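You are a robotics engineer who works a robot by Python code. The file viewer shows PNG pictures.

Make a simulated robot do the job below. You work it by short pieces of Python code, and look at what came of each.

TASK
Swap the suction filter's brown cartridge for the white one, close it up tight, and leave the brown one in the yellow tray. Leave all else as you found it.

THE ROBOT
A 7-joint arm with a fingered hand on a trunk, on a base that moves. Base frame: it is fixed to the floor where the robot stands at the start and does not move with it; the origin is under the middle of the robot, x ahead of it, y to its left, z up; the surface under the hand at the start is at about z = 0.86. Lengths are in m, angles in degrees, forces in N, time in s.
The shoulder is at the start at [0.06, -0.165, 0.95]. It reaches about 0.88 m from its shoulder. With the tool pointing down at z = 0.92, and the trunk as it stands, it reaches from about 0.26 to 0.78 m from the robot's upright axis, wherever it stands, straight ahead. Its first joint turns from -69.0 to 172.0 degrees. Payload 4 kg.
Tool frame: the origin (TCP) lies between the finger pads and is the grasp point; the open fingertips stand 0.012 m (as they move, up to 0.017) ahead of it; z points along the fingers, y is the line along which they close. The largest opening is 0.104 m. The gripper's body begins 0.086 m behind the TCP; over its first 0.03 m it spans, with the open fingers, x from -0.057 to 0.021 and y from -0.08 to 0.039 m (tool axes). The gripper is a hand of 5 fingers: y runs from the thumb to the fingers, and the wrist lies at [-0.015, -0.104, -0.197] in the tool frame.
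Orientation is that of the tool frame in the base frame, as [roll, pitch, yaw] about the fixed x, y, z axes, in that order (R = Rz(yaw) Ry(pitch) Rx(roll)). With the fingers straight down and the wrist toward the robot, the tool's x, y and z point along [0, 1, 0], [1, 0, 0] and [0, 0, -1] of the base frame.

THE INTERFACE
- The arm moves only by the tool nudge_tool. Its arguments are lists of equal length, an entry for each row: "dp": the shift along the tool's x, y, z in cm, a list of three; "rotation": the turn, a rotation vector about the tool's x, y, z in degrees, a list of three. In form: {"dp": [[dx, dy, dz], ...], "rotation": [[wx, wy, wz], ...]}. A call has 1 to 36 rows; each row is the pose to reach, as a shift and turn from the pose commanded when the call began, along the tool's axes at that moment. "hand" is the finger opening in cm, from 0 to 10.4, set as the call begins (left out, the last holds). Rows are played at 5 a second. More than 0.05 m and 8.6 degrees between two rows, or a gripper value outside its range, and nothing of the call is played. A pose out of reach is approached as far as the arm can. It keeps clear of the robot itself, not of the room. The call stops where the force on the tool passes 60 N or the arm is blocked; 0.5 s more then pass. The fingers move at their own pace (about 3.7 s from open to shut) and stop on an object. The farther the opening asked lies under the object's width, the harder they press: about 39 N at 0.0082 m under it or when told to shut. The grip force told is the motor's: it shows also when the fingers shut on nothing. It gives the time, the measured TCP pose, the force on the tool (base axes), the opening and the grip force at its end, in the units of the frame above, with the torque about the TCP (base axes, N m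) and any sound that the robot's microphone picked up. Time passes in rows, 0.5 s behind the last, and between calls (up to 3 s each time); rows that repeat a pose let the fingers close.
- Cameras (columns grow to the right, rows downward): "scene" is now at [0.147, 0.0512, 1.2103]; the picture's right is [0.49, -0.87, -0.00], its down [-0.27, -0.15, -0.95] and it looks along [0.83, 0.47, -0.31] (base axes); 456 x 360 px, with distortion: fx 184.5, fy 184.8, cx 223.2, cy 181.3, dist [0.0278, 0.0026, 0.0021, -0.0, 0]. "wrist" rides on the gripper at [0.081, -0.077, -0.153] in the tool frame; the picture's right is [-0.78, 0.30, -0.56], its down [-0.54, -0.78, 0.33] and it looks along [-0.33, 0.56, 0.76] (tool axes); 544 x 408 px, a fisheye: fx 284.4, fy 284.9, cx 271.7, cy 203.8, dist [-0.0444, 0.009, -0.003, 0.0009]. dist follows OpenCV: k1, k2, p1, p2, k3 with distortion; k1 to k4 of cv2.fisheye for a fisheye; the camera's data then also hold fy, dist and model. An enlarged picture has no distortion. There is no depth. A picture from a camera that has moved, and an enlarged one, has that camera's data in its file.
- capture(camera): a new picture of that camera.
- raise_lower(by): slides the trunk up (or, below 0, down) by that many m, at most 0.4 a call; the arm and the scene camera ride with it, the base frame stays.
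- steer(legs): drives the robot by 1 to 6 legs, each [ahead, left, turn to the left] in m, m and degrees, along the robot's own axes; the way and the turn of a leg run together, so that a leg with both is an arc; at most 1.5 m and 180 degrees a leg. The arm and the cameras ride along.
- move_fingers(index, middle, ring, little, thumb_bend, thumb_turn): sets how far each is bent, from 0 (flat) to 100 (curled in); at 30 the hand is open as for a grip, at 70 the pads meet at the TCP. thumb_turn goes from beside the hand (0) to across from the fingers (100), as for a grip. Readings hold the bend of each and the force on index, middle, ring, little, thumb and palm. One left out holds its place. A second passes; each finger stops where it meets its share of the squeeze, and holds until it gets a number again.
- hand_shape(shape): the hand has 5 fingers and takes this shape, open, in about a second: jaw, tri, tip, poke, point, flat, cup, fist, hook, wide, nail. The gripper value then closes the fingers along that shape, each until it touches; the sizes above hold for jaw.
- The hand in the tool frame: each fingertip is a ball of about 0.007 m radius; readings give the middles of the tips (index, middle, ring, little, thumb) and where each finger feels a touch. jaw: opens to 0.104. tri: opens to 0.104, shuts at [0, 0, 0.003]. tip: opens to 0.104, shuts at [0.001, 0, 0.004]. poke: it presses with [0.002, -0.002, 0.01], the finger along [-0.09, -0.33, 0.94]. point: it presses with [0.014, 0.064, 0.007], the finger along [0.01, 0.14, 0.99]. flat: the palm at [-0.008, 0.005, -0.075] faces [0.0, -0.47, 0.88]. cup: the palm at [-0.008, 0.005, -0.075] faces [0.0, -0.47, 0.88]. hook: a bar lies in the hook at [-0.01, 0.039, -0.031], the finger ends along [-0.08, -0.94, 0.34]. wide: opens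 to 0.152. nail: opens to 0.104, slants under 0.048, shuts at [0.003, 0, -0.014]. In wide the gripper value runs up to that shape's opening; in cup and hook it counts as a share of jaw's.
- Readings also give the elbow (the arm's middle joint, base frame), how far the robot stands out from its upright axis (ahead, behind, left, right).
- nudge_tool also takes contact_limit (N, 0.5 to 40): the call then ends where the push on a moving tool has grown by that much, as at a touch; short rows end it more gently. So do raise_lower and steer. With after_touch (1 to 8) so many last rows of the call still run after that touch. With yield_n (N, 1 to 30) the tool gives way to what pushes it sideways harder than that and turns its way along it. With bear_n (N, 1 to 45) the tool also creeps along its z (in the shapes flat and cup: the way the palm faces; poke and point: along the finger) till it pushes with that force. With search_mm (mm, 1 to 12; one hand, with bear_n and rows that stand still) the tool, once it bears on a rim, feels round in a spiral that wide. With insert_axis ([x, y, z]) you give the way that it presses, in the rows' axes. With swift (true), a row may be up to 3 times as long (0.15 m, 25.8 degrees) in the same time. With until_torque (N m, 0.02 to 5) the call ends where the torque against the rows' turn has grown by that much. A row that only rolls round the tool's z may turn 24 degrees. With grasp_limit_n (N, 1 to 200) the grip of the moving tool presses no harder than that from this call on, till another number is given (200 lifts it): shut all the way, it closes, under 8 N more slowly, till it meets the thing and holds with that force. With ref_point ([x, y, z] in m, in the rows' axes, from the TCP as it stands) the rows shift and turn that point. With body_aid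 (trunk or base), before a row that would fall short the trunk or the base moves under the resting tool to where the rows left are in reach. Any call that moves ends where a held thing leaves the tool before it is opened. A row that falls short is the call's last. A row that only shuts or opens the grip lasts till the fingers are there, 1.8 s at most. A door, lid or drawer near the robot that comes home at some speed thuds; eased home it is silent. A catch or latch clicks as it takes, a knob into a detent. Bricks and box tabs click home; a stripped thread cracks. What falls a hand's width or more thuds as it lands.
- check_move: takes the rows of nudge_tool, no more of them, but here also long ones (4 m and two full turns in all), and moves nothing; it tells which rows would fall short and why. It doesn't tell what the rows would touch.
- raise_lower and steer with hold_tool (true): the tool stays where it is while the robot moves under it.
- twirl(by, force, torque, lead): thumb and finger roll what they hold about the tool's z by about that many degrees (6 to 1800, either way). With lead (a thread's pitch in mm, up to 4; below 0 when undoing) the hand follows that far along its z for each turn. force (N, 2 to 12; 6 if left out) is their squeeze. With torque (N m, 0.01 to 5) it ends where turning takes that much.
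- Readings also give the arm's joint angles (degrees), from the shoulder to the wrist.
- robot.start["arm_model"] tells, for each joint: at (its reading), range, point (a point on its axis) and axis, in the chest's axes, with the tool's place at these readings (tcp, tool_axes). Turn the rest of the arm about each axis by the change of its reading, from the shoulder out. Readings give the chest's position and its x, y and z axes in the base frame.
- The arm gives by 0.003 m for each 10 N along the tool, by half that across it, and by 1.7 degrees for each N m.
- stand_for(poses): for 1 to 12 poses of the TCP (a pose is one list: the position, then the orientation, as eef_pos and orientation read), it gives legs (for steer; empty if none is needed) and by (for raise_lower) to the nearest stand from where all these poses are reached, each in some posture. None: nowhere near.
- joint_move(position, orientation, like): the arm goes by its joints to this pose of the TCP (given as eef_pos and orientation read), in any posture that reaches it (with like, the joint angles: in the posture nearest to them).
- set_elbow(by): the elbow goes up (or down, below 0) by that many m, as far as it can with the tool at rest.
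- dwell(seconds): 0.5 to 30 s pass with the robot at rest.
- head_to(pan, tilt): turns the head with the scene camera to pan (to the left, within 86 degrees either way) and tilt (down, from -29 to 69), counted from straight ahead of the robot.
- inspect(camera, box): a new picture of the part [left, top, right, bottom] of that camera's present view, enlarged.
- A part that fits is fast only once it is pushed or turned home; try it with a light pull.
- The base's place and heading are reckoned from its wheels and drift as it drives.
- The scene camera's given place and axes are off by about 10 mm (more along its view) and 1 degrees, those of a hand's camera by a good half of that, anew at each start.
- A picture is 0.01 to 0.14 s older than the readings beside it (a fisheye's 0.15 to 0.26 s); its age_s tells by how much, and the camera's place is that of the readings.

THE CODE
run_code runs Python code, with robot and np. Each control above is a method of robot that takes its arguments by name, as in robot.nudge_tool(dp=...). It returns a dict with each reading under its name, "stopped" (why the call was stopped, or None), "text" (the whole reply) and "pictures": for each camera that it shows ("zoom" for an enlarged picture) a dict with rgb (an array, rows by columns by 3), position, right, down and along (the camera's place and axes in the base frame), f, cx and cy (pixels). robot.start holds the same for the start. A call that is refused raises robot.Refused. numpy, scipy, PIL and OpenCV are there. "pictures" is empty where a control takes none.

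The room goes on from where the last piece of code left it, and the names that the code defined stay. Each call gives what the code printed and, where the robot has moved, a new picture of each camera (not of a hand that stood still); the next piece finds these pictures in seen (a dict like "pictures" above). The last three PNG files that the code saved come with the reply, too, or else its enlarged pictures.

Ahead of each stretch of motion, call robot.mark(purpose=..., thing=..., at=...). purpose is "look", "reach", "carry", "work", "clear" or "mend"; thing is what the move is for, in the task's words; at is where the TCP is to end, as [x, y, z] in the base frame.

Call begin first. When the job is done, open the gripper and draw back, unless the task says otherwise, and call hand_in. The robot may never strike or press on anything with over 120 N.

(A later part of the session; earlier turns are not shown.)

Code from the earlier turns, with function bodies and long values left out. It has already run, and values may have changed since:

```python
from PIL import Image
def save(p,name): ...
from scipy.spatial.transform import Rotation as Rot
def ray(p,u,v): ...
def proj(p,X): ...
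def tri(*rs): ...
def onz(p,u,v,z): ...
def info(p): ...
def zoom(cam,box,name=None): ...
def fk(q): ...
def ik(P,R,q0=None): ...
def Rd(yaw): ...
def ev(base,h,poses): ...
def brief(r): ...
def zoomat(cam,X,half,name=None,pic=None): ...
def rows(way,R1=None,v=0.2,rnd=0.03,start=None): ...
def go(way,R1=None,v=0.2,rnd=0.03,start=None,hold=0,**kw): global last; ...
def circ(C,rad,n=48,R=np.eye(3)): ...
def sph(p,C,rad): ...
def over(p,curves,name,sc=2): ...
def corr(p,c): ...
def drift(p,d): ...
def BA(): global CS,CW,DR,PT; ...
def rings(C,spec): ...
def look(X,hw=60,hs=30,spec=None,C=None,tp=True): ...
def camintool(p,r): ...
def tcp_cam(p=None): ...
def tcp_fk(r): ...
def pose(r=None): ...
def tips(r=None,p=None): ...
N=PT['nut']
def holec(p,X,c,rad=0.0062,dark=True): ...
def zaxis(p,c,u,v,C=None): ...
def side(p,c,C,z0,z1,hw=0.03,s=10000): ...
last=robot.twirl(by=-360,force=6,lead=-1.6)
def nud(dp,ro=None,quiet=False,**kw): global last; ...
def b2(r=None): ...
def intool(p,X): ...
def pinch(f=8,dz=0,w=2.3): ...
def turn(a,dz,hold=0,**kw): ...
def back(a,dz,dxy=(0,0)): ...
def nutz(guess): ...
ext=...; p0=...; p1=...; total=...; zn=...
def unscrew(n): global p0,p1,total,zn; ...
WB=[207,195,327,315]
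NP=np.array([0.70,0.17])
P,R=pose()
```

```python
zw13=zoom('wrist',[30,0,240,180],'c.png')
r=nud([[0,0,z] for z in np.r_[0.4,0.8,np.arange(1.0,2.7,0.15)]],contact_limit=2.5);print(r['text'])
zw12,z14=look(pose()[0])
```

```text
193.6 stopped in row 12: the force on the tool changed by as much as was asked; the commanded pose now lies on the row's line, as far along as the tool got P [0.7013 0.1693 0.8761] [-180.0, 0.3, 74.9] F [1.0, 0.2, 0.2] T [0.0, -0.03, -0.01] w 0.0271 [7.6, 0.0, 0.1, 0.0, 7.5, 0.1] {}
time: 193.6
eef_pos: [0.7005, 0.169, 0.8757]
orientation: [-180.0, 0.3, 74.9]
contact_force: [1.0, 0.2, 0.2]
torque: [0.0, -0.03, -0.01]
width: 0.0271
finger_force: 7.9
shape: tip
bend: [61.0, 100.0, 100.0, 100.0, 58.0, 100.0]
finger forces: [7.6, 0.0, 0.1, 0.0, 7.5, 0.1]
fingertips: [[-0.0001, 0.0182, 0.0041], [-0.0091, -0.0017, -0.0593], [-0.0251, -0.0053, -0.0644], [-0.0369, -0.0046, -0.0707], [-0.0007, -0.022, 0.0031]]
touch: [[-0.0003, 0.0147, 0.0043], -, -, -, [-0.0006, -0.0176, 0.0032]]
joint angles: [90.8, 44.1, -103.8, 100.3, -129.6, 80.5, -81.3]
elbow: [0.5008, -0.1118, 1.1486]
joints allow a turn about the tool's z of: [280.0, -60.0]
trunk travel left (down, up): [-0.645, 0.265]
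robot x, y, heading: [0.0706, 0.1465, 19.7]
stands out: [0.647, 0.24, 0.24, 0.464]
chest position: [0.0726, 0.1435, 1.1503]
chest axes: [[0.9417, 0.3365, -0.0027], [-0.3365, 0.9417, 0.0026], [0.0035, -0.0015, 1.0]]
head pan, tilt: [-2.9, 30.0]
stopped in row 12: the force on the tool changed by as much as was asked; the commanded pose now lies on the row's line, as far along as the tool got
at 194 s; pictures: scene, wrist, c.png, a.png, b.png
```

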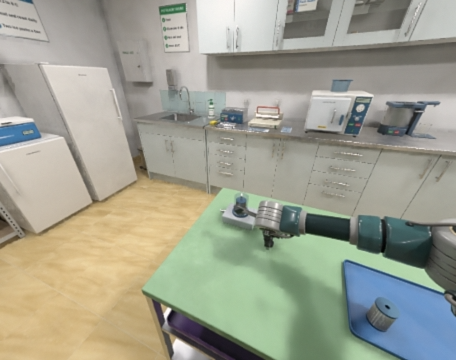

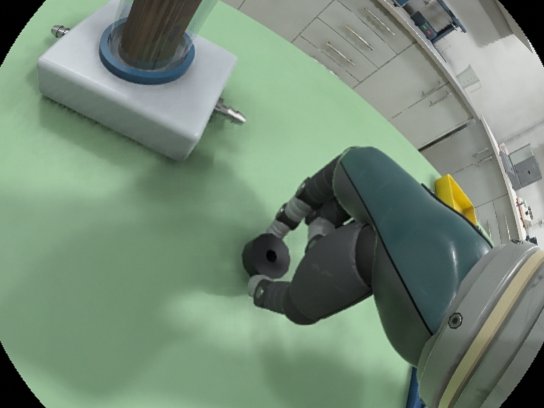

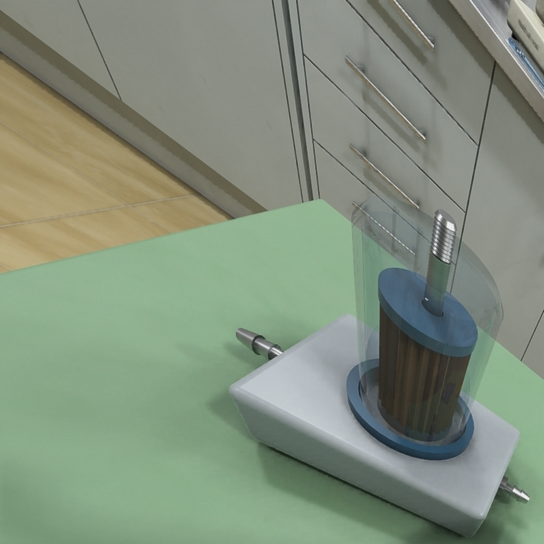

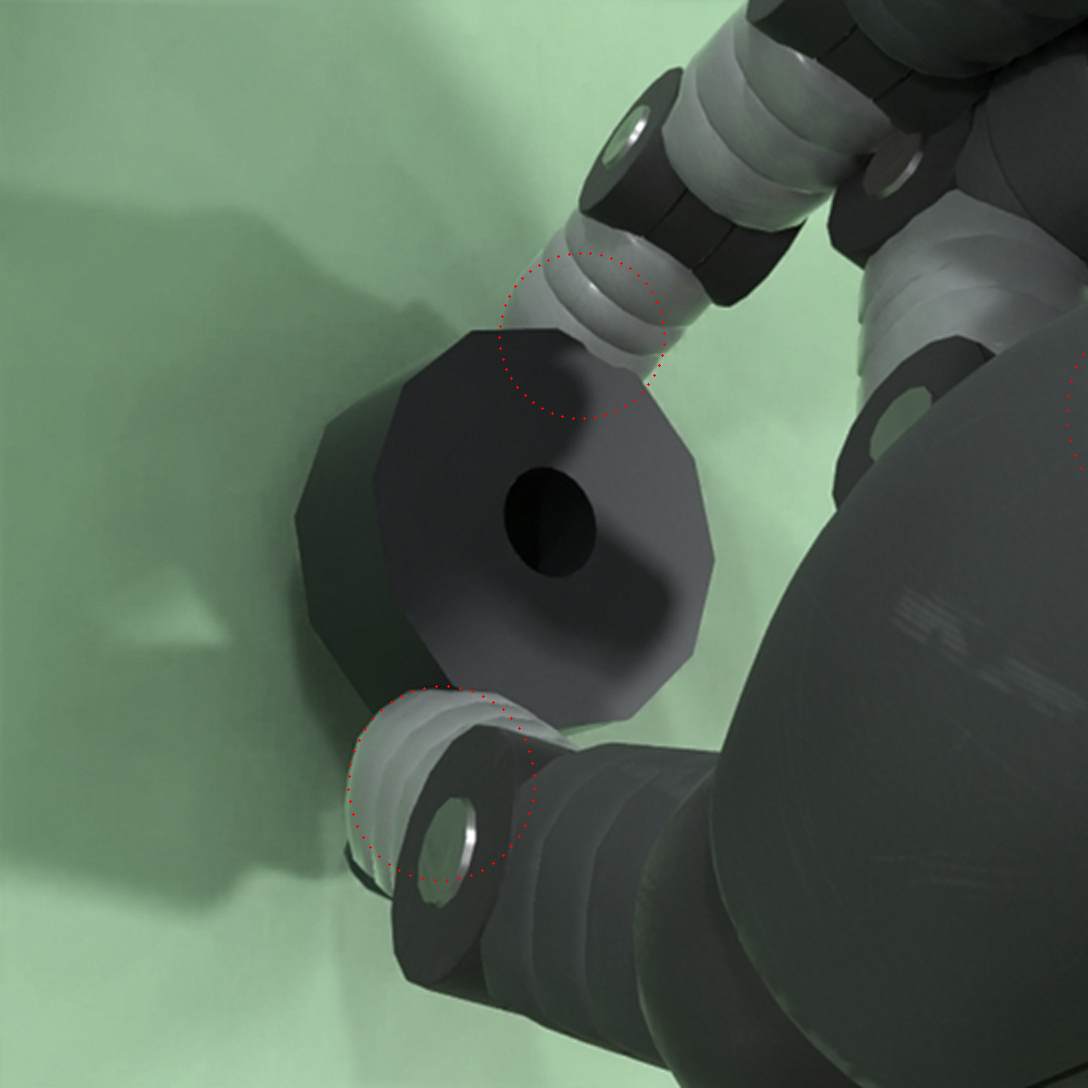

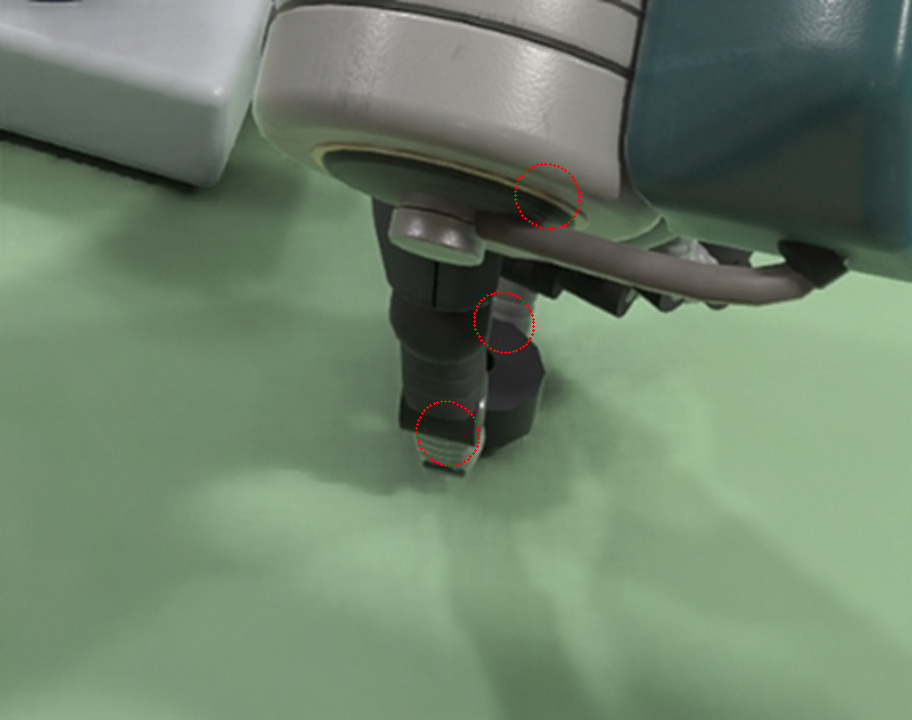

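```python
NUT_TCP=pose()[0].copy()
robot.mark(purpose='clear',thing="suction filter's nut",at=[NUT_TCP[0],NUT_TCP[1],0.90])
r=nud([[0,0,0],[0,0,0],[0,0,0],[0,0,-0.3],[0,0,-1.2],[0,0,-2.6]],hand=4.6)
zw14=zoomat('wrist',[NUT_TCP[0],NUT_TCP[1],0.878],60)
robot.mark(purpose='reach',thing="suction filter's clear bowl",at=[N[0],N[1],1.03])
r=go([[NUT_TCP[0],NUT_TCP[1],1.05],[N[0],N[1]+0.002,1.035]],Rd(75),v=0.22,rnd=0.07,hand=9.5)
last=robot.hand_shape(shape='tri');print(last['text'])
zw15,z16=look([N[0],N[1],0.99],hw=80,spec=[(-0.004,0.003),(-0.017,0.023),(-0.023,0.028)],C=N)
z17=zoomat('scene',[NUT_TCP[0],NUT_TCP[1],0.878],30,'c.png')
```

```text
196.4 None P [0.7013 0.1681 0.9023] [-180.0, 0.3, 74.9] F [-0.8, -0.6, -0.7] T [-0.01, 0.02, 0.02] w 0.0456 [0.0, 0.0, 0.0, 0.1, 0.0, 0.1] {}
{'stopped': None, 'time': 198.8, 'eef_pos': [0.8009, 0.3029, 1.0357], 'orientation': [-180.0, 0.2, 74.9], 'contact_force': [0.9, 0.1, 0.6], 'torque': [0.01, 0.03, 0.0], 'width': 0.0951, 'finger_force': 0.0, 'finger forces': [0.0, 0.0, 0.1, 0.0, 0.1, 0.0], 'joint angles': [100.6, 15.9, -95.2, 56.0, -116.2, 84.1, -104.7]}
time: 199.7
eef_pos: [0.8008, 0.3028, 1.0356]
orientation: [179.9, 0.1, 74.8]
contact_force: [0.2, 0.4, 0.4]
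torque: [0.04, 0.04, 0.0]
width: 0.0956
finger_force: 0.0
shape: tri
bend: [31.0, 33.0, 95.0, 96.0, 34.0, 98.0]
finger forces: [0.0, 0.0, 0.0, 0.0, 0.0, 0.0]
fingertips: [[0.008, 0.0585, 0.0028], [-0.0088, 0.0559, 0.0036], [-0.0247, -0.007, -0.0557], [-0.0357, -0.0078, -0.0618], [-0.0001, -0.0592, 0.0026]]
joint angles: [100.6, 15.9, -95.2, 56.2, -116.3, 84.0, -104.5]
elbow: [0.513, 0.0497, 1.2106]
trunk travel left (down, up): [-0.645, 0.265]
robot x, y, heading: [0.0706, 0.1465, 19.7]
stands out: [0.806, 0.24, 0.24, 0.312]
chest position: [0.0728, 0.1449, 1.1498]
chest axes: [[0.9417, 0.3365, -0.0036], [-0.3365, 0.9417, 0.0017], [0.004, -0.0004, 1.0]]
head pan, tilt: [-2.9, 30.0]
at 201 s; pictures: scene, wrist, a.png, b.png, c.png
```

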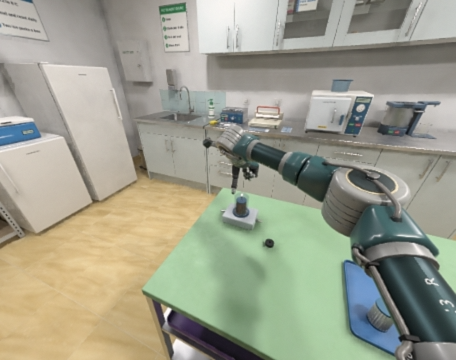

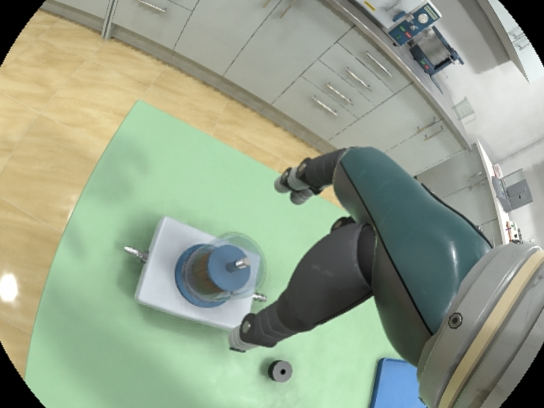

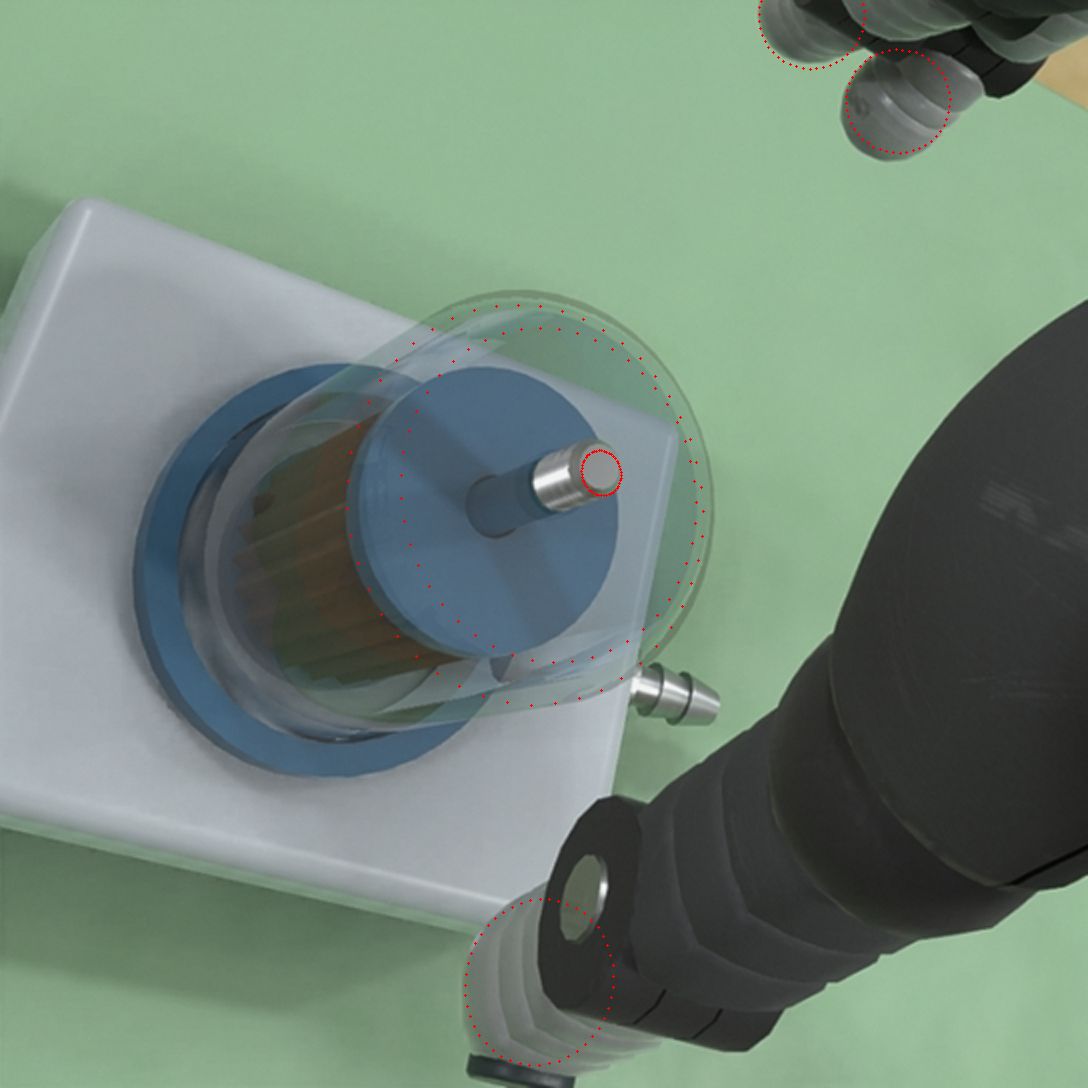

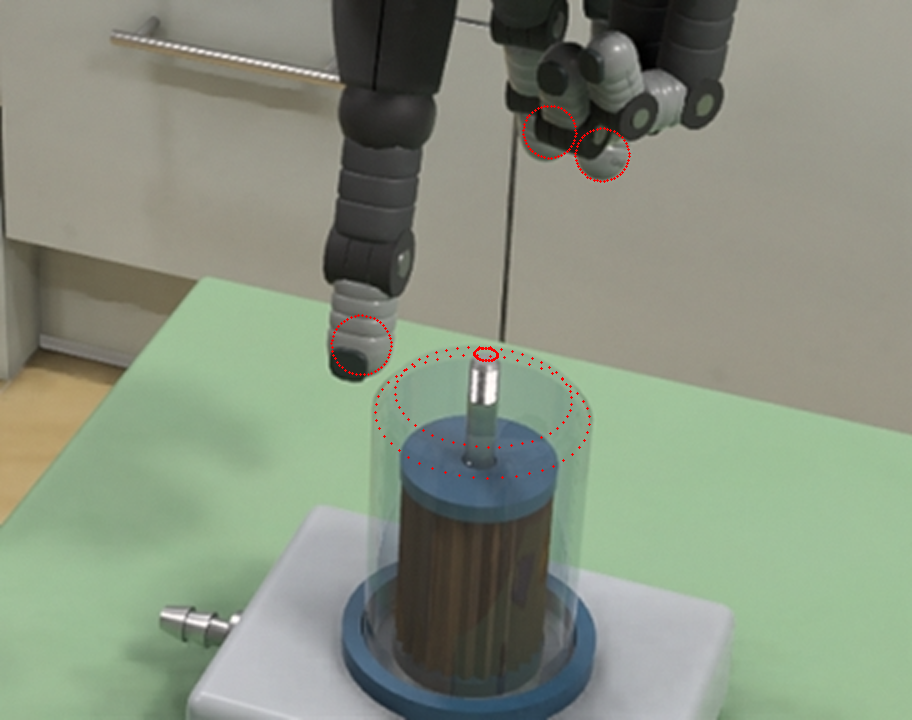

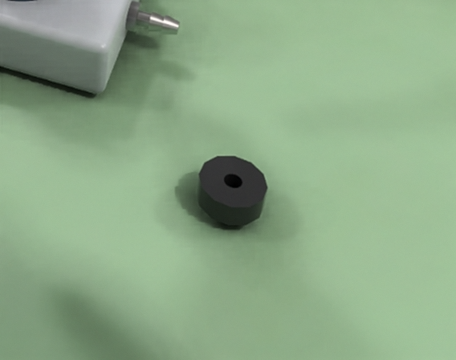

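```python
AX=np.array([0.8037,0.2984])
G=[AX[0],AX[1],0.966]
robot.mark(purpose='reach',thing="suction filter's clear bowl",at=G)
print(pose()[0])
def pose_avg():
    P,R=tcp_cam();return (P+np.array(last['eef_pos'])+[0.0003,0,0])/2,R
r=go([[AX[0],AX[1],1.0],G],None,v=0.1,hand=7.4,start=pose_avg());b2()
zw16,z18=look([N[0],N[1],0.966],hw=80,spec=[(-0.0045,0.003),(-0.017,0.023),(-0.023,0.029)],C=N)
print(last['fingertips'])
```

```text
[0.801  0.3023 1.0356]
{'stopped': None, 'time': 202.8, 'eef_pos': [0.8065, 0.2971, 0.9665], 'orientation': [179.9, 0.1, 74.8], 'contact_force': [0.7, -0.6, 0.4], 'torque': [-0.01, 0.04, -0.01], 'width': 0.0724, 'finger_force': 0.1, 'finger forces': [0.0, 0.0, 0.0, 0.0, 0.0, 0.0], 'joint angles': [95.0, 17.0, -97.6, 57.6, -119.3, 78.9, -100.6]}
202.8 None P [0.8064 0.2969 0.964 ] [179.9, 0.1, 74.8] F [0.7, -0.6, 0.4] T [-0.01, 0.04, -0.01] w 0.0724 [0.0, 0.0, 0.0, 0.0, 0.0, 0.0] {}
[[0.0085, 0.0434, 0.0039], [-0.0082, 0.0448, 0.004], [-0.0247, -0.007, -0.0557], [-0.0357, -0.0078, -0.0618], [0.0002, -0.0446, 0.0025]]
at 203 s; pictures: scene, wrist, a.png, b.png
```

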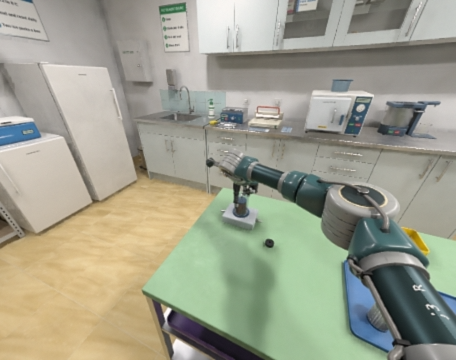

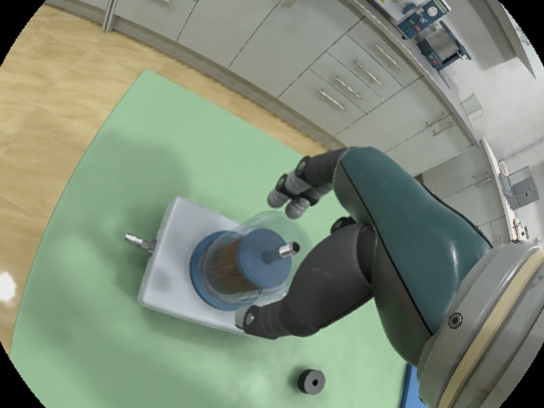

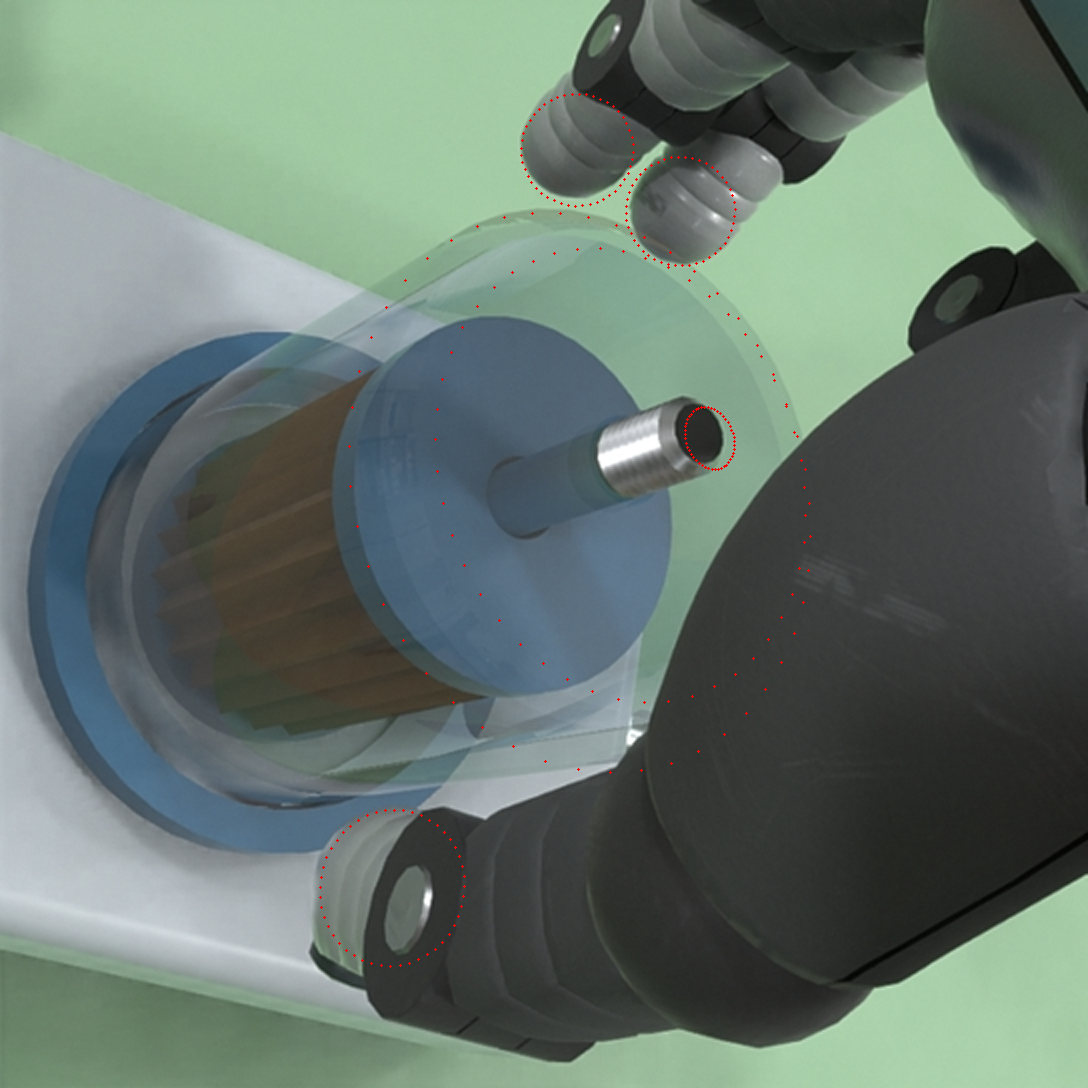

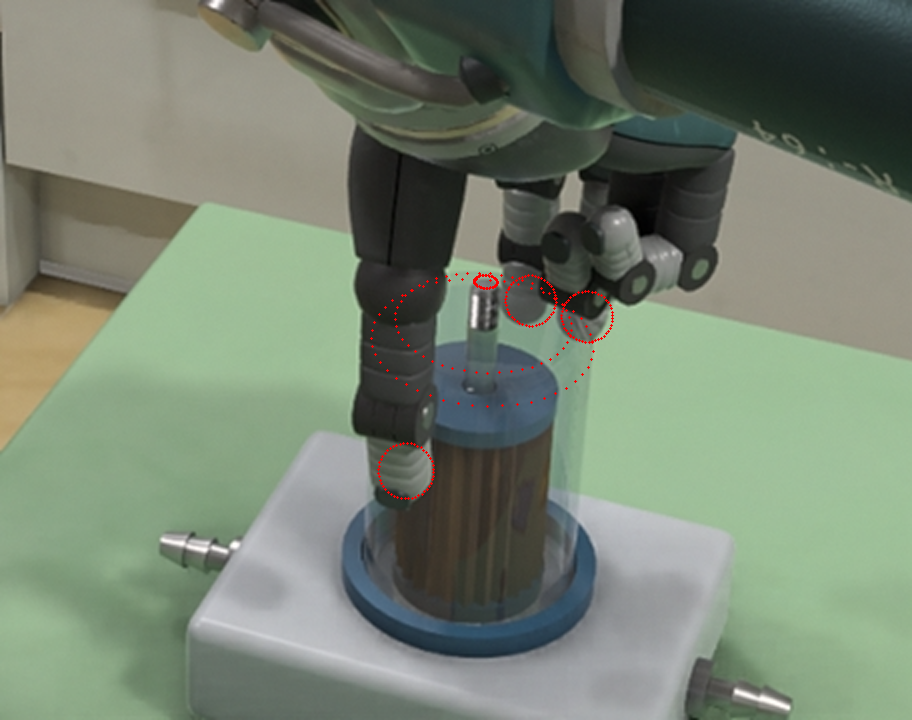

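```python
CMD=[np.array([0.8064,0.2968,0.9655]),Rot.from_euler('xyz',[179.95,0.12,74.85],degrees=True).as_matrix()]
def nud(dp,ro=None,quiet=False,**kw):
    global last,CMD
    ro=ro if ro is not None else [[0,0,0]]*len(dp)
    last=robot.nudge_tool(dp=np.array(dp,float).tolist(),rotation=np.array(ro,float).tolist(),**kw)
    P1=CMD[0]+CMD[1]@np.array(dp[-1],float)/100;R1=CMD[1]@Rot.from_rotvec(ro[-1],degrees=True).as_matrix()
    if last['stopped'] or 'bear_n' in kw: P1[2]=pose_avg()[0][2]
    if 'search_mm' in kw or 'yield_n' in kw: P1,R1=pose_avg()
    CMD=[P1,R1]
    if not quiet: print('cmd',CMD[0],end=' ');b2()
    return last
def go(way,R1=None,v=0.2,rnd=0.03,hold=0,**kw):
    dp,ro=rows(way,R1,v,rnd,tuple(CMD))
    return nud(dp+[dp[-1]]*hold,ro+[ro[-1]]*hold,**kw)
def to(pts,**kw):
    return nud([(np.array(p)-CMD[0])@CMD[1]*100 for p in pts],**kw)
G=[AX[0],AX[1],0.9655]
r=to([G]*6,hand=4.8,grasp_limit_n=10);print(r['text'])
zw17,z19=look([N[0],N[1],0.966],hw=80,spec=[(-0.0045,0.003),(-0.017,0.023),(-0.023,0.029)],C=N)
```

```text
cmd [0.8037 0.2984 0.9655] 204.3 None P [0.8039 0.2982 0.9643] [179.9, 0.1, 74.8] F [0.03, 0.11, -0.07] T [0.01, 0.04, -0.01] w 0.0514 [4.4, 4.9, 0.1, 0.0, 9.6, 0.0] {}
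time: 204.3
eef_pos: [0.8043, 0.2993, 0.9646]
orientation: [179.9, 0.1, 74.8]
contact_force: [0.6, -0.1, 0.3]
mean force: [0.03, 0.11, -0.07]
torque: [0.01, 0.04, -0.01]
width: 0.0514
finger_force: 10.0
shape: tri
bend: [50.0, 49.0, 100.0, 100.0, 51.0, 100.0]
finger forces: [4.4, 4.9, 0.1, 0.0, 9.6, 0.0]
fingertips: [[0.0088, 0.0337, 0.0037], [-0.0081, 0.0337, 0.0037], [-0.0251, -0.0065, -0.0617], [-0.0363, -0.0069, -0.0688], [0.0, -0.0321, 0.0026]]
touch: [[0.0069, 0.0295, 0.0041], [-0.0079, 0.0307, 0.0036], -, -, [-0.0005, -0.0266, 0.0028]]
joint angles: [95.1, 17.0, -97.6, 58.1, -119.3, 79.1, -100.2]
elbow: [0.5188, 0.0455, 1.1785]
joints allow a turn about the tool's z of: [40.0, -60.0]
trunk travel left (down, up): [-0.645, 0.265]
robot x, y, heading: [0.0706, 0.1465, 19.7]
stands out: [0.8, 0.24, 0.24, 0.32]
chest position: [0.0728, 0.1449, 1.1498]
chest axes: [[0.9417, 0.3365, -0.0037], [-0.3365, 0.9417, 0.0017], [0.004, -0.0004, 1.0]]
head pan, tilt: [-2.9, 30.0]
at 204 s; pictures: scene, wrist, a.png, b.png
```

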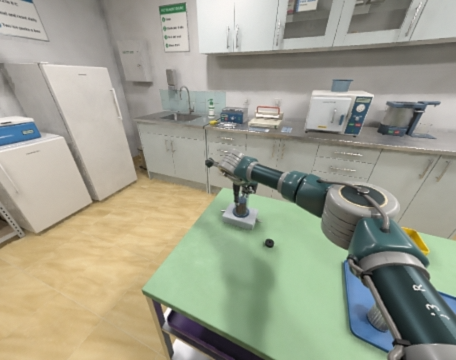

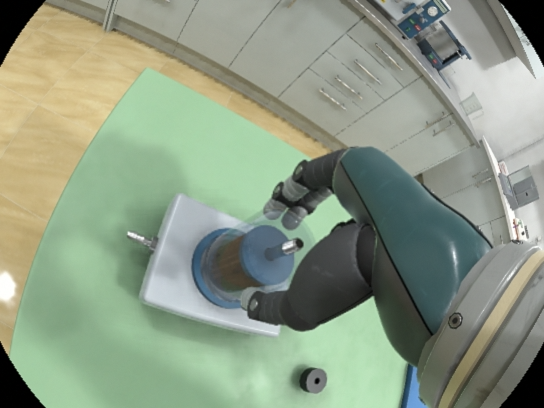

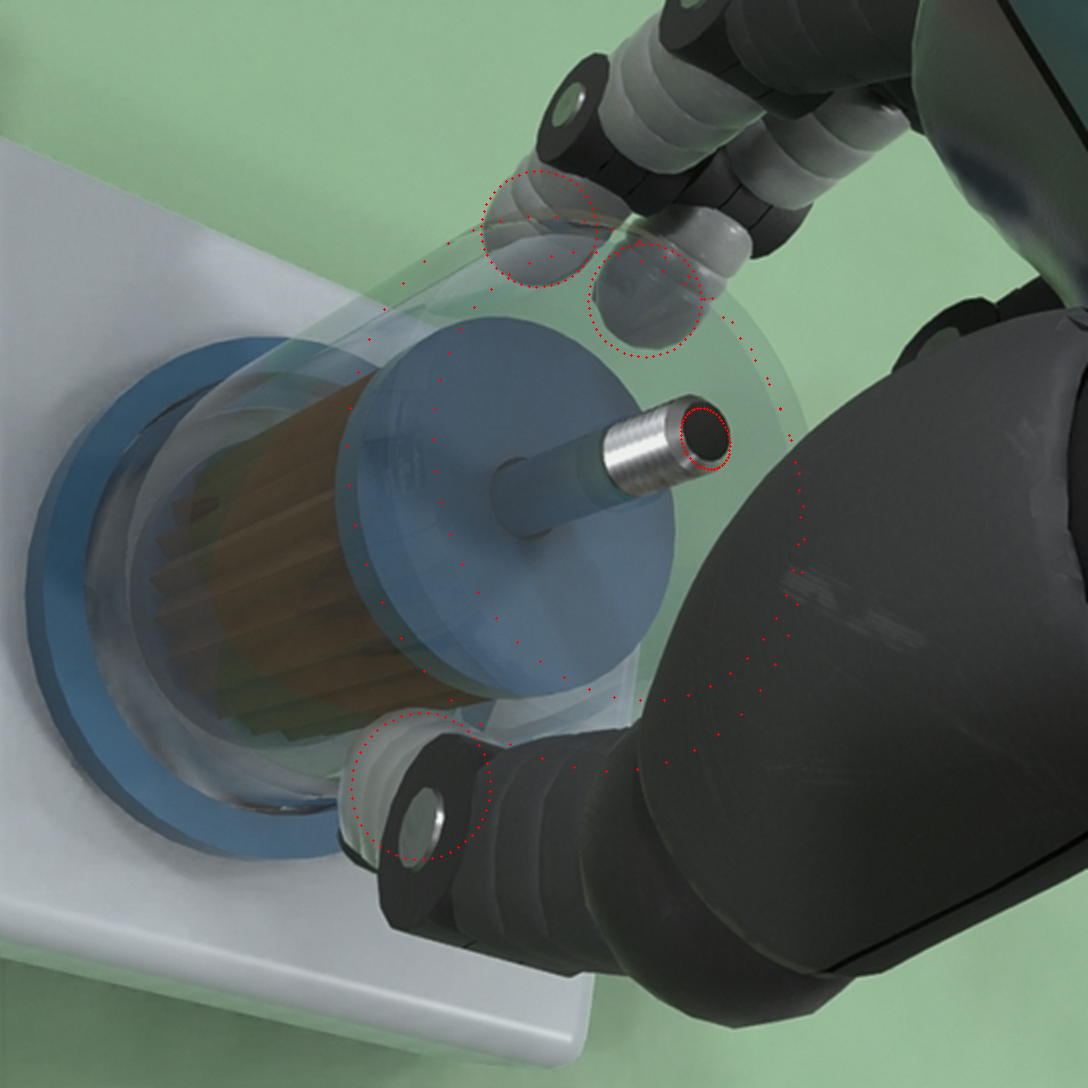

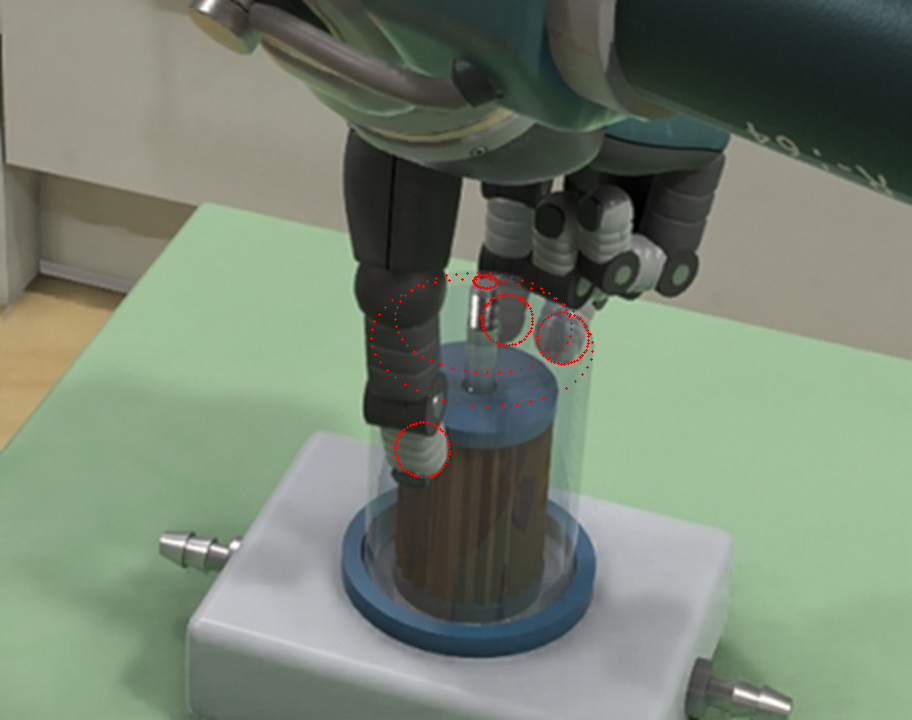

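```python
bowl_ref=zoom('wrist',[190,180,350,340]);bowl_ref_r=last
BP=np.array([0.665,0.30])
robot.mark(purpose='carry',thing="suction filter's clear bowl",at=[BP[0],BP[1],0.928])
r=to([[AX[0],AX[1],0.9655+z] for z in (0.001,0.003,0.006,0.010,0.015,0.022,0.032,0.046,0.062,0.08,0.096,0.108,0.114)])
bowl_up=zoom('wrist',[190,180,350,340])
zw18,z20=look([N[0],N[1],1.0],hw=80,hs=45)
```

```text
cmd [0.8037 0.2984 1.0795] 207.4 None P [0.8021 0.3004 1.0783] [179.9, 0.1, 74.8] F [0.5, -0.3, 0.2] T [-0.02, 0.01, -0.01] w 0.0513 [4.2, 4.9, 0.1, 0.0, 9.3, 0.1] {}
at 207 s; pictures: scene, wrist, a.png, b.png
```

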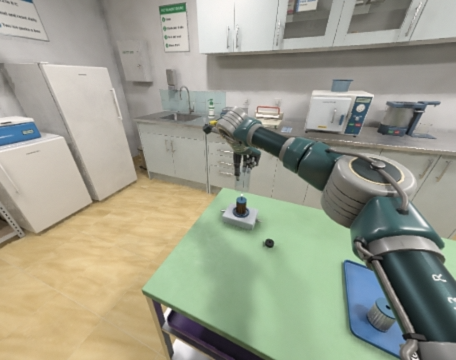

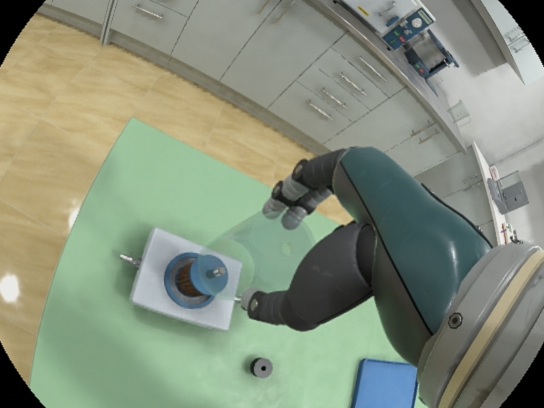

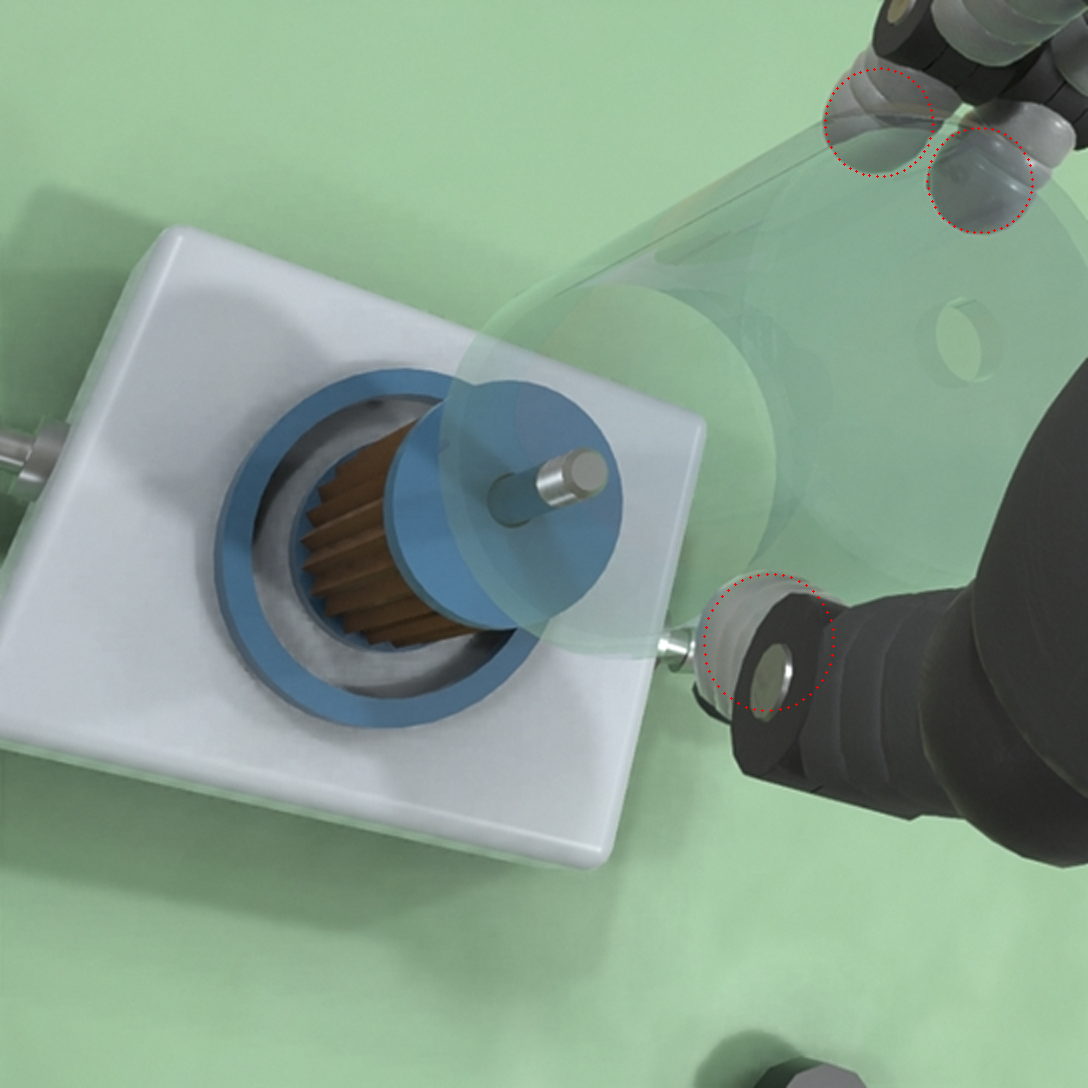

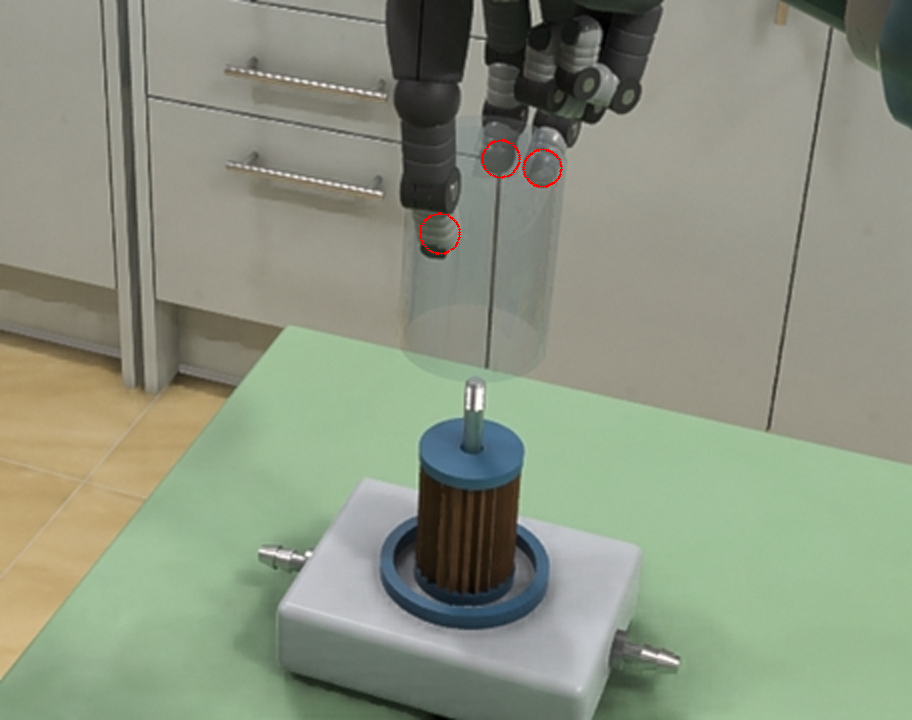

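```python
r=go([[BP[0],BP[1],1.085],[BP[0],BP[1],0.938]],None,v=0.2,rnd=0.07)
r=nud([[0,0,z] for z in np.arange(0.2,2.0,0.2)],contact_limit=3)
zw19,z21=look(pose()[0]-[0,0,0.02],hw=80,hs=40)
```

```text
cmd [0.665 0.3   0.938] 210.0 None P [0.6627 0.302  0.9373] [179.9, 0.1, 74.8] F [0.1, -0.1, -0.4] T [-0.06, 0.01, 0.0] w 0.0513 [4.2, 4.7, 0.1, 0.0, 9.0, 0.1] {}
cmd [0.665  0.3    0.9269] 212.1 stopped in row 8: the force on the tool changed by as much as was asked; the commanded pose now lies on the row's line, as far along as the tool got P [0.6639 0.2999 0.9266] [-180.0, 0.1, 74.8] F [0.8, -0.9, -0.6] T [0.0, -0.03, 0.0] w 0.0511 [4.4, 5.1, 0.0, 0.1, 9.3, 0.0] {}
at 212 s; pictures: scene, wrist, a.png, b.png
```

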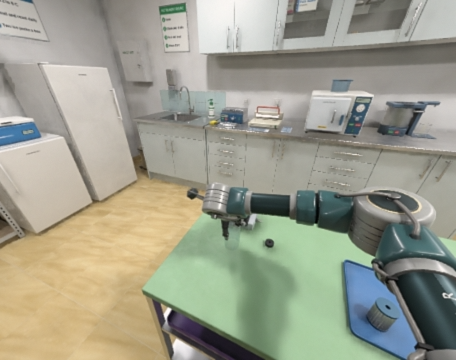

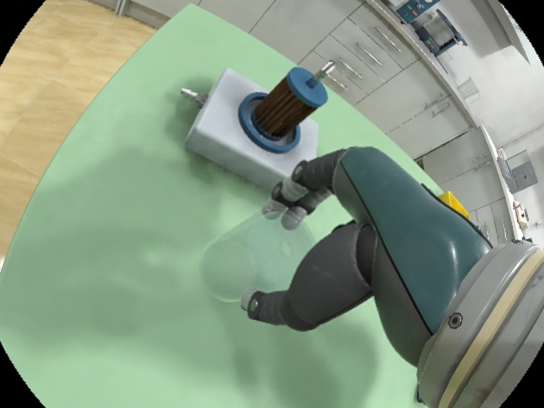

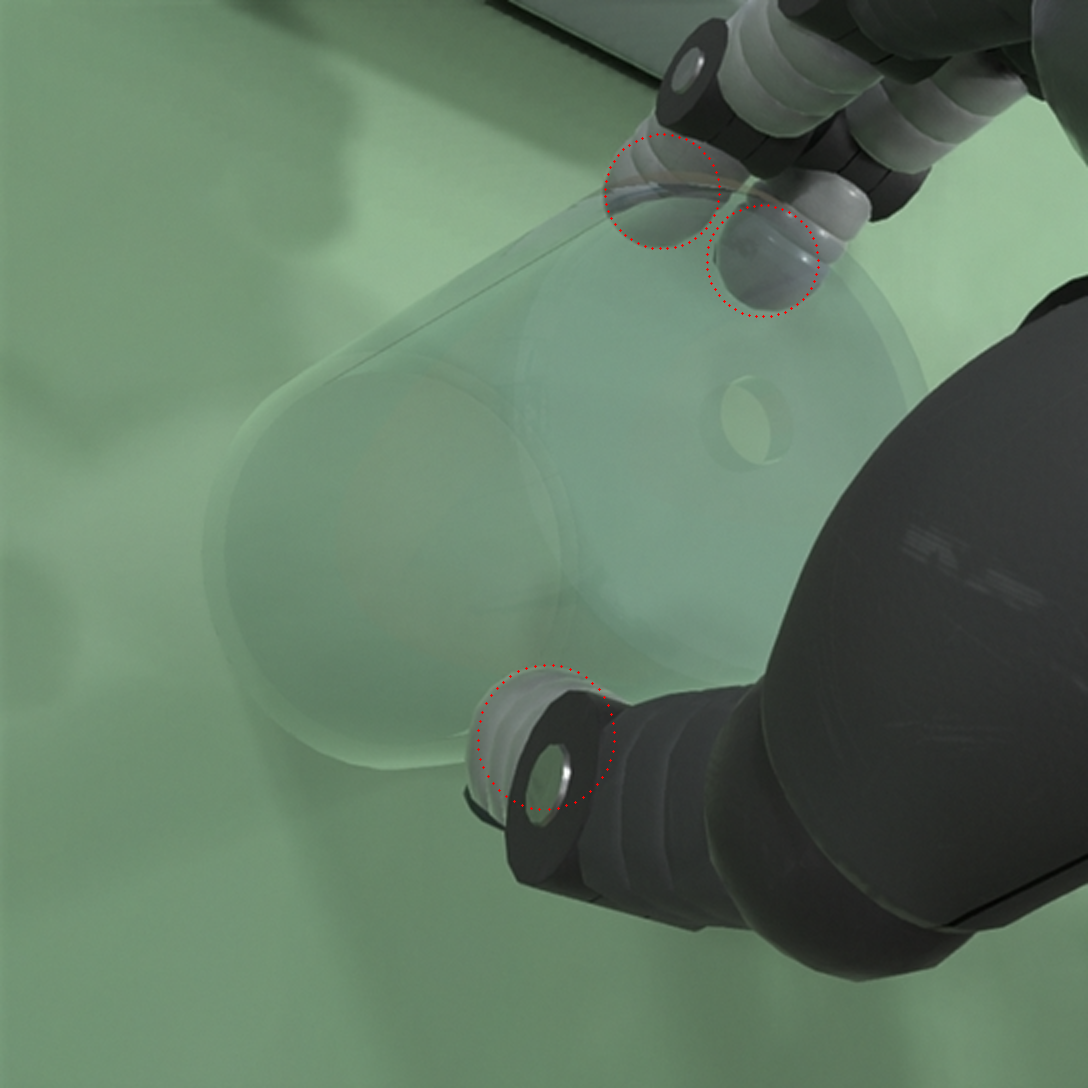

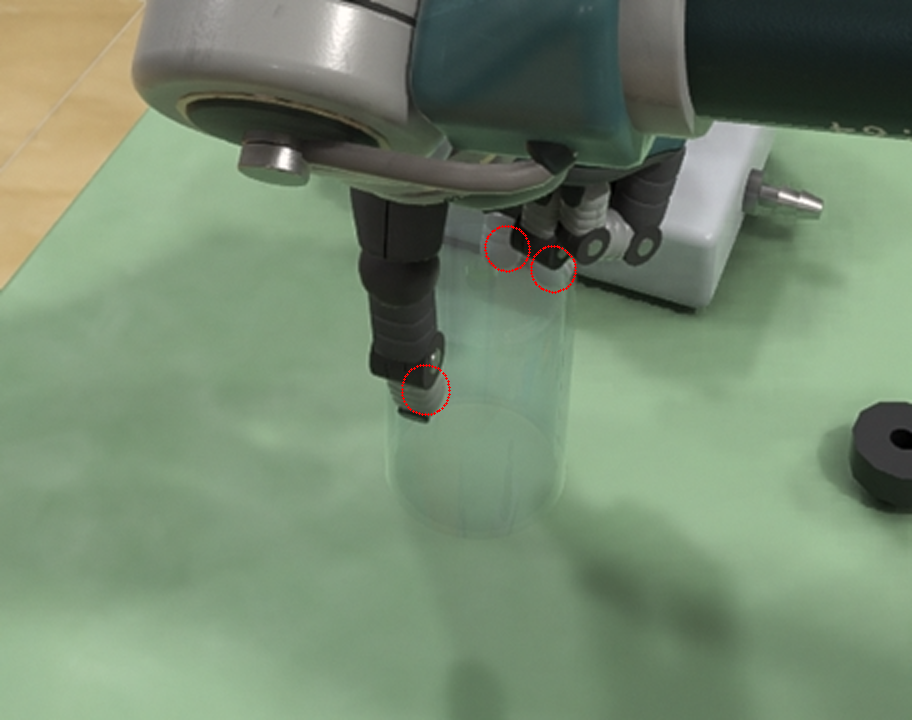

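```python
BOWL_CMD=CMD[0].copy();bowl_dn=zoom('wrist',[190,180,350,340])
robot.mark(purpose='clear',thing="suction filter's clear bowl",at=[BP[0],BP[1],0.965])
r=to([BOWL_CMD+[0,0,z] for z in (0,0,0,0.001,0.008,0.022,0.04)],hand=7.4)
G=[AX[0],AX[1],0.9535]
robot.mark(purpose='reach',thing="brown cartridge",at=G)
r=go([[BP[0],BP[1],1.04],[AX[0],AX[1],1.04],G],None,v=0.18,rnd=0.035)
zw20,z22=look(G,hw=80,spec=[(-0.0045,0.003),(-0.0377,0.021),(-0.0377,0.005),(-0.101,0.021)],C=N)
```

```text
cmd [0.665  0.3    0.9669] 214.9 None P [0.6632 0.3009 0.9651] [179.9, 0.1, 74.8] F [0.7, 0.2, -0.4] T [0.0, 0.02, 0.01] w 0.0748 [0.0, 0.0, 0.1, 0.0, 0.0, 0.1] {}
cmd [0.8037 0.2984 0.9535] 217.6 None P [0.8027 0.2977 0.9522] [179.9, 0.2, 74.8] F [0.7, 0.1, -0.5] T [0.0, 0.01, 0.02] w 0.0748 [0.0, 0.1, 0.0, 0.1, 0.0, 0.1] {}
at 218 s; pictures: scene, wrist, a.png, b.png
```

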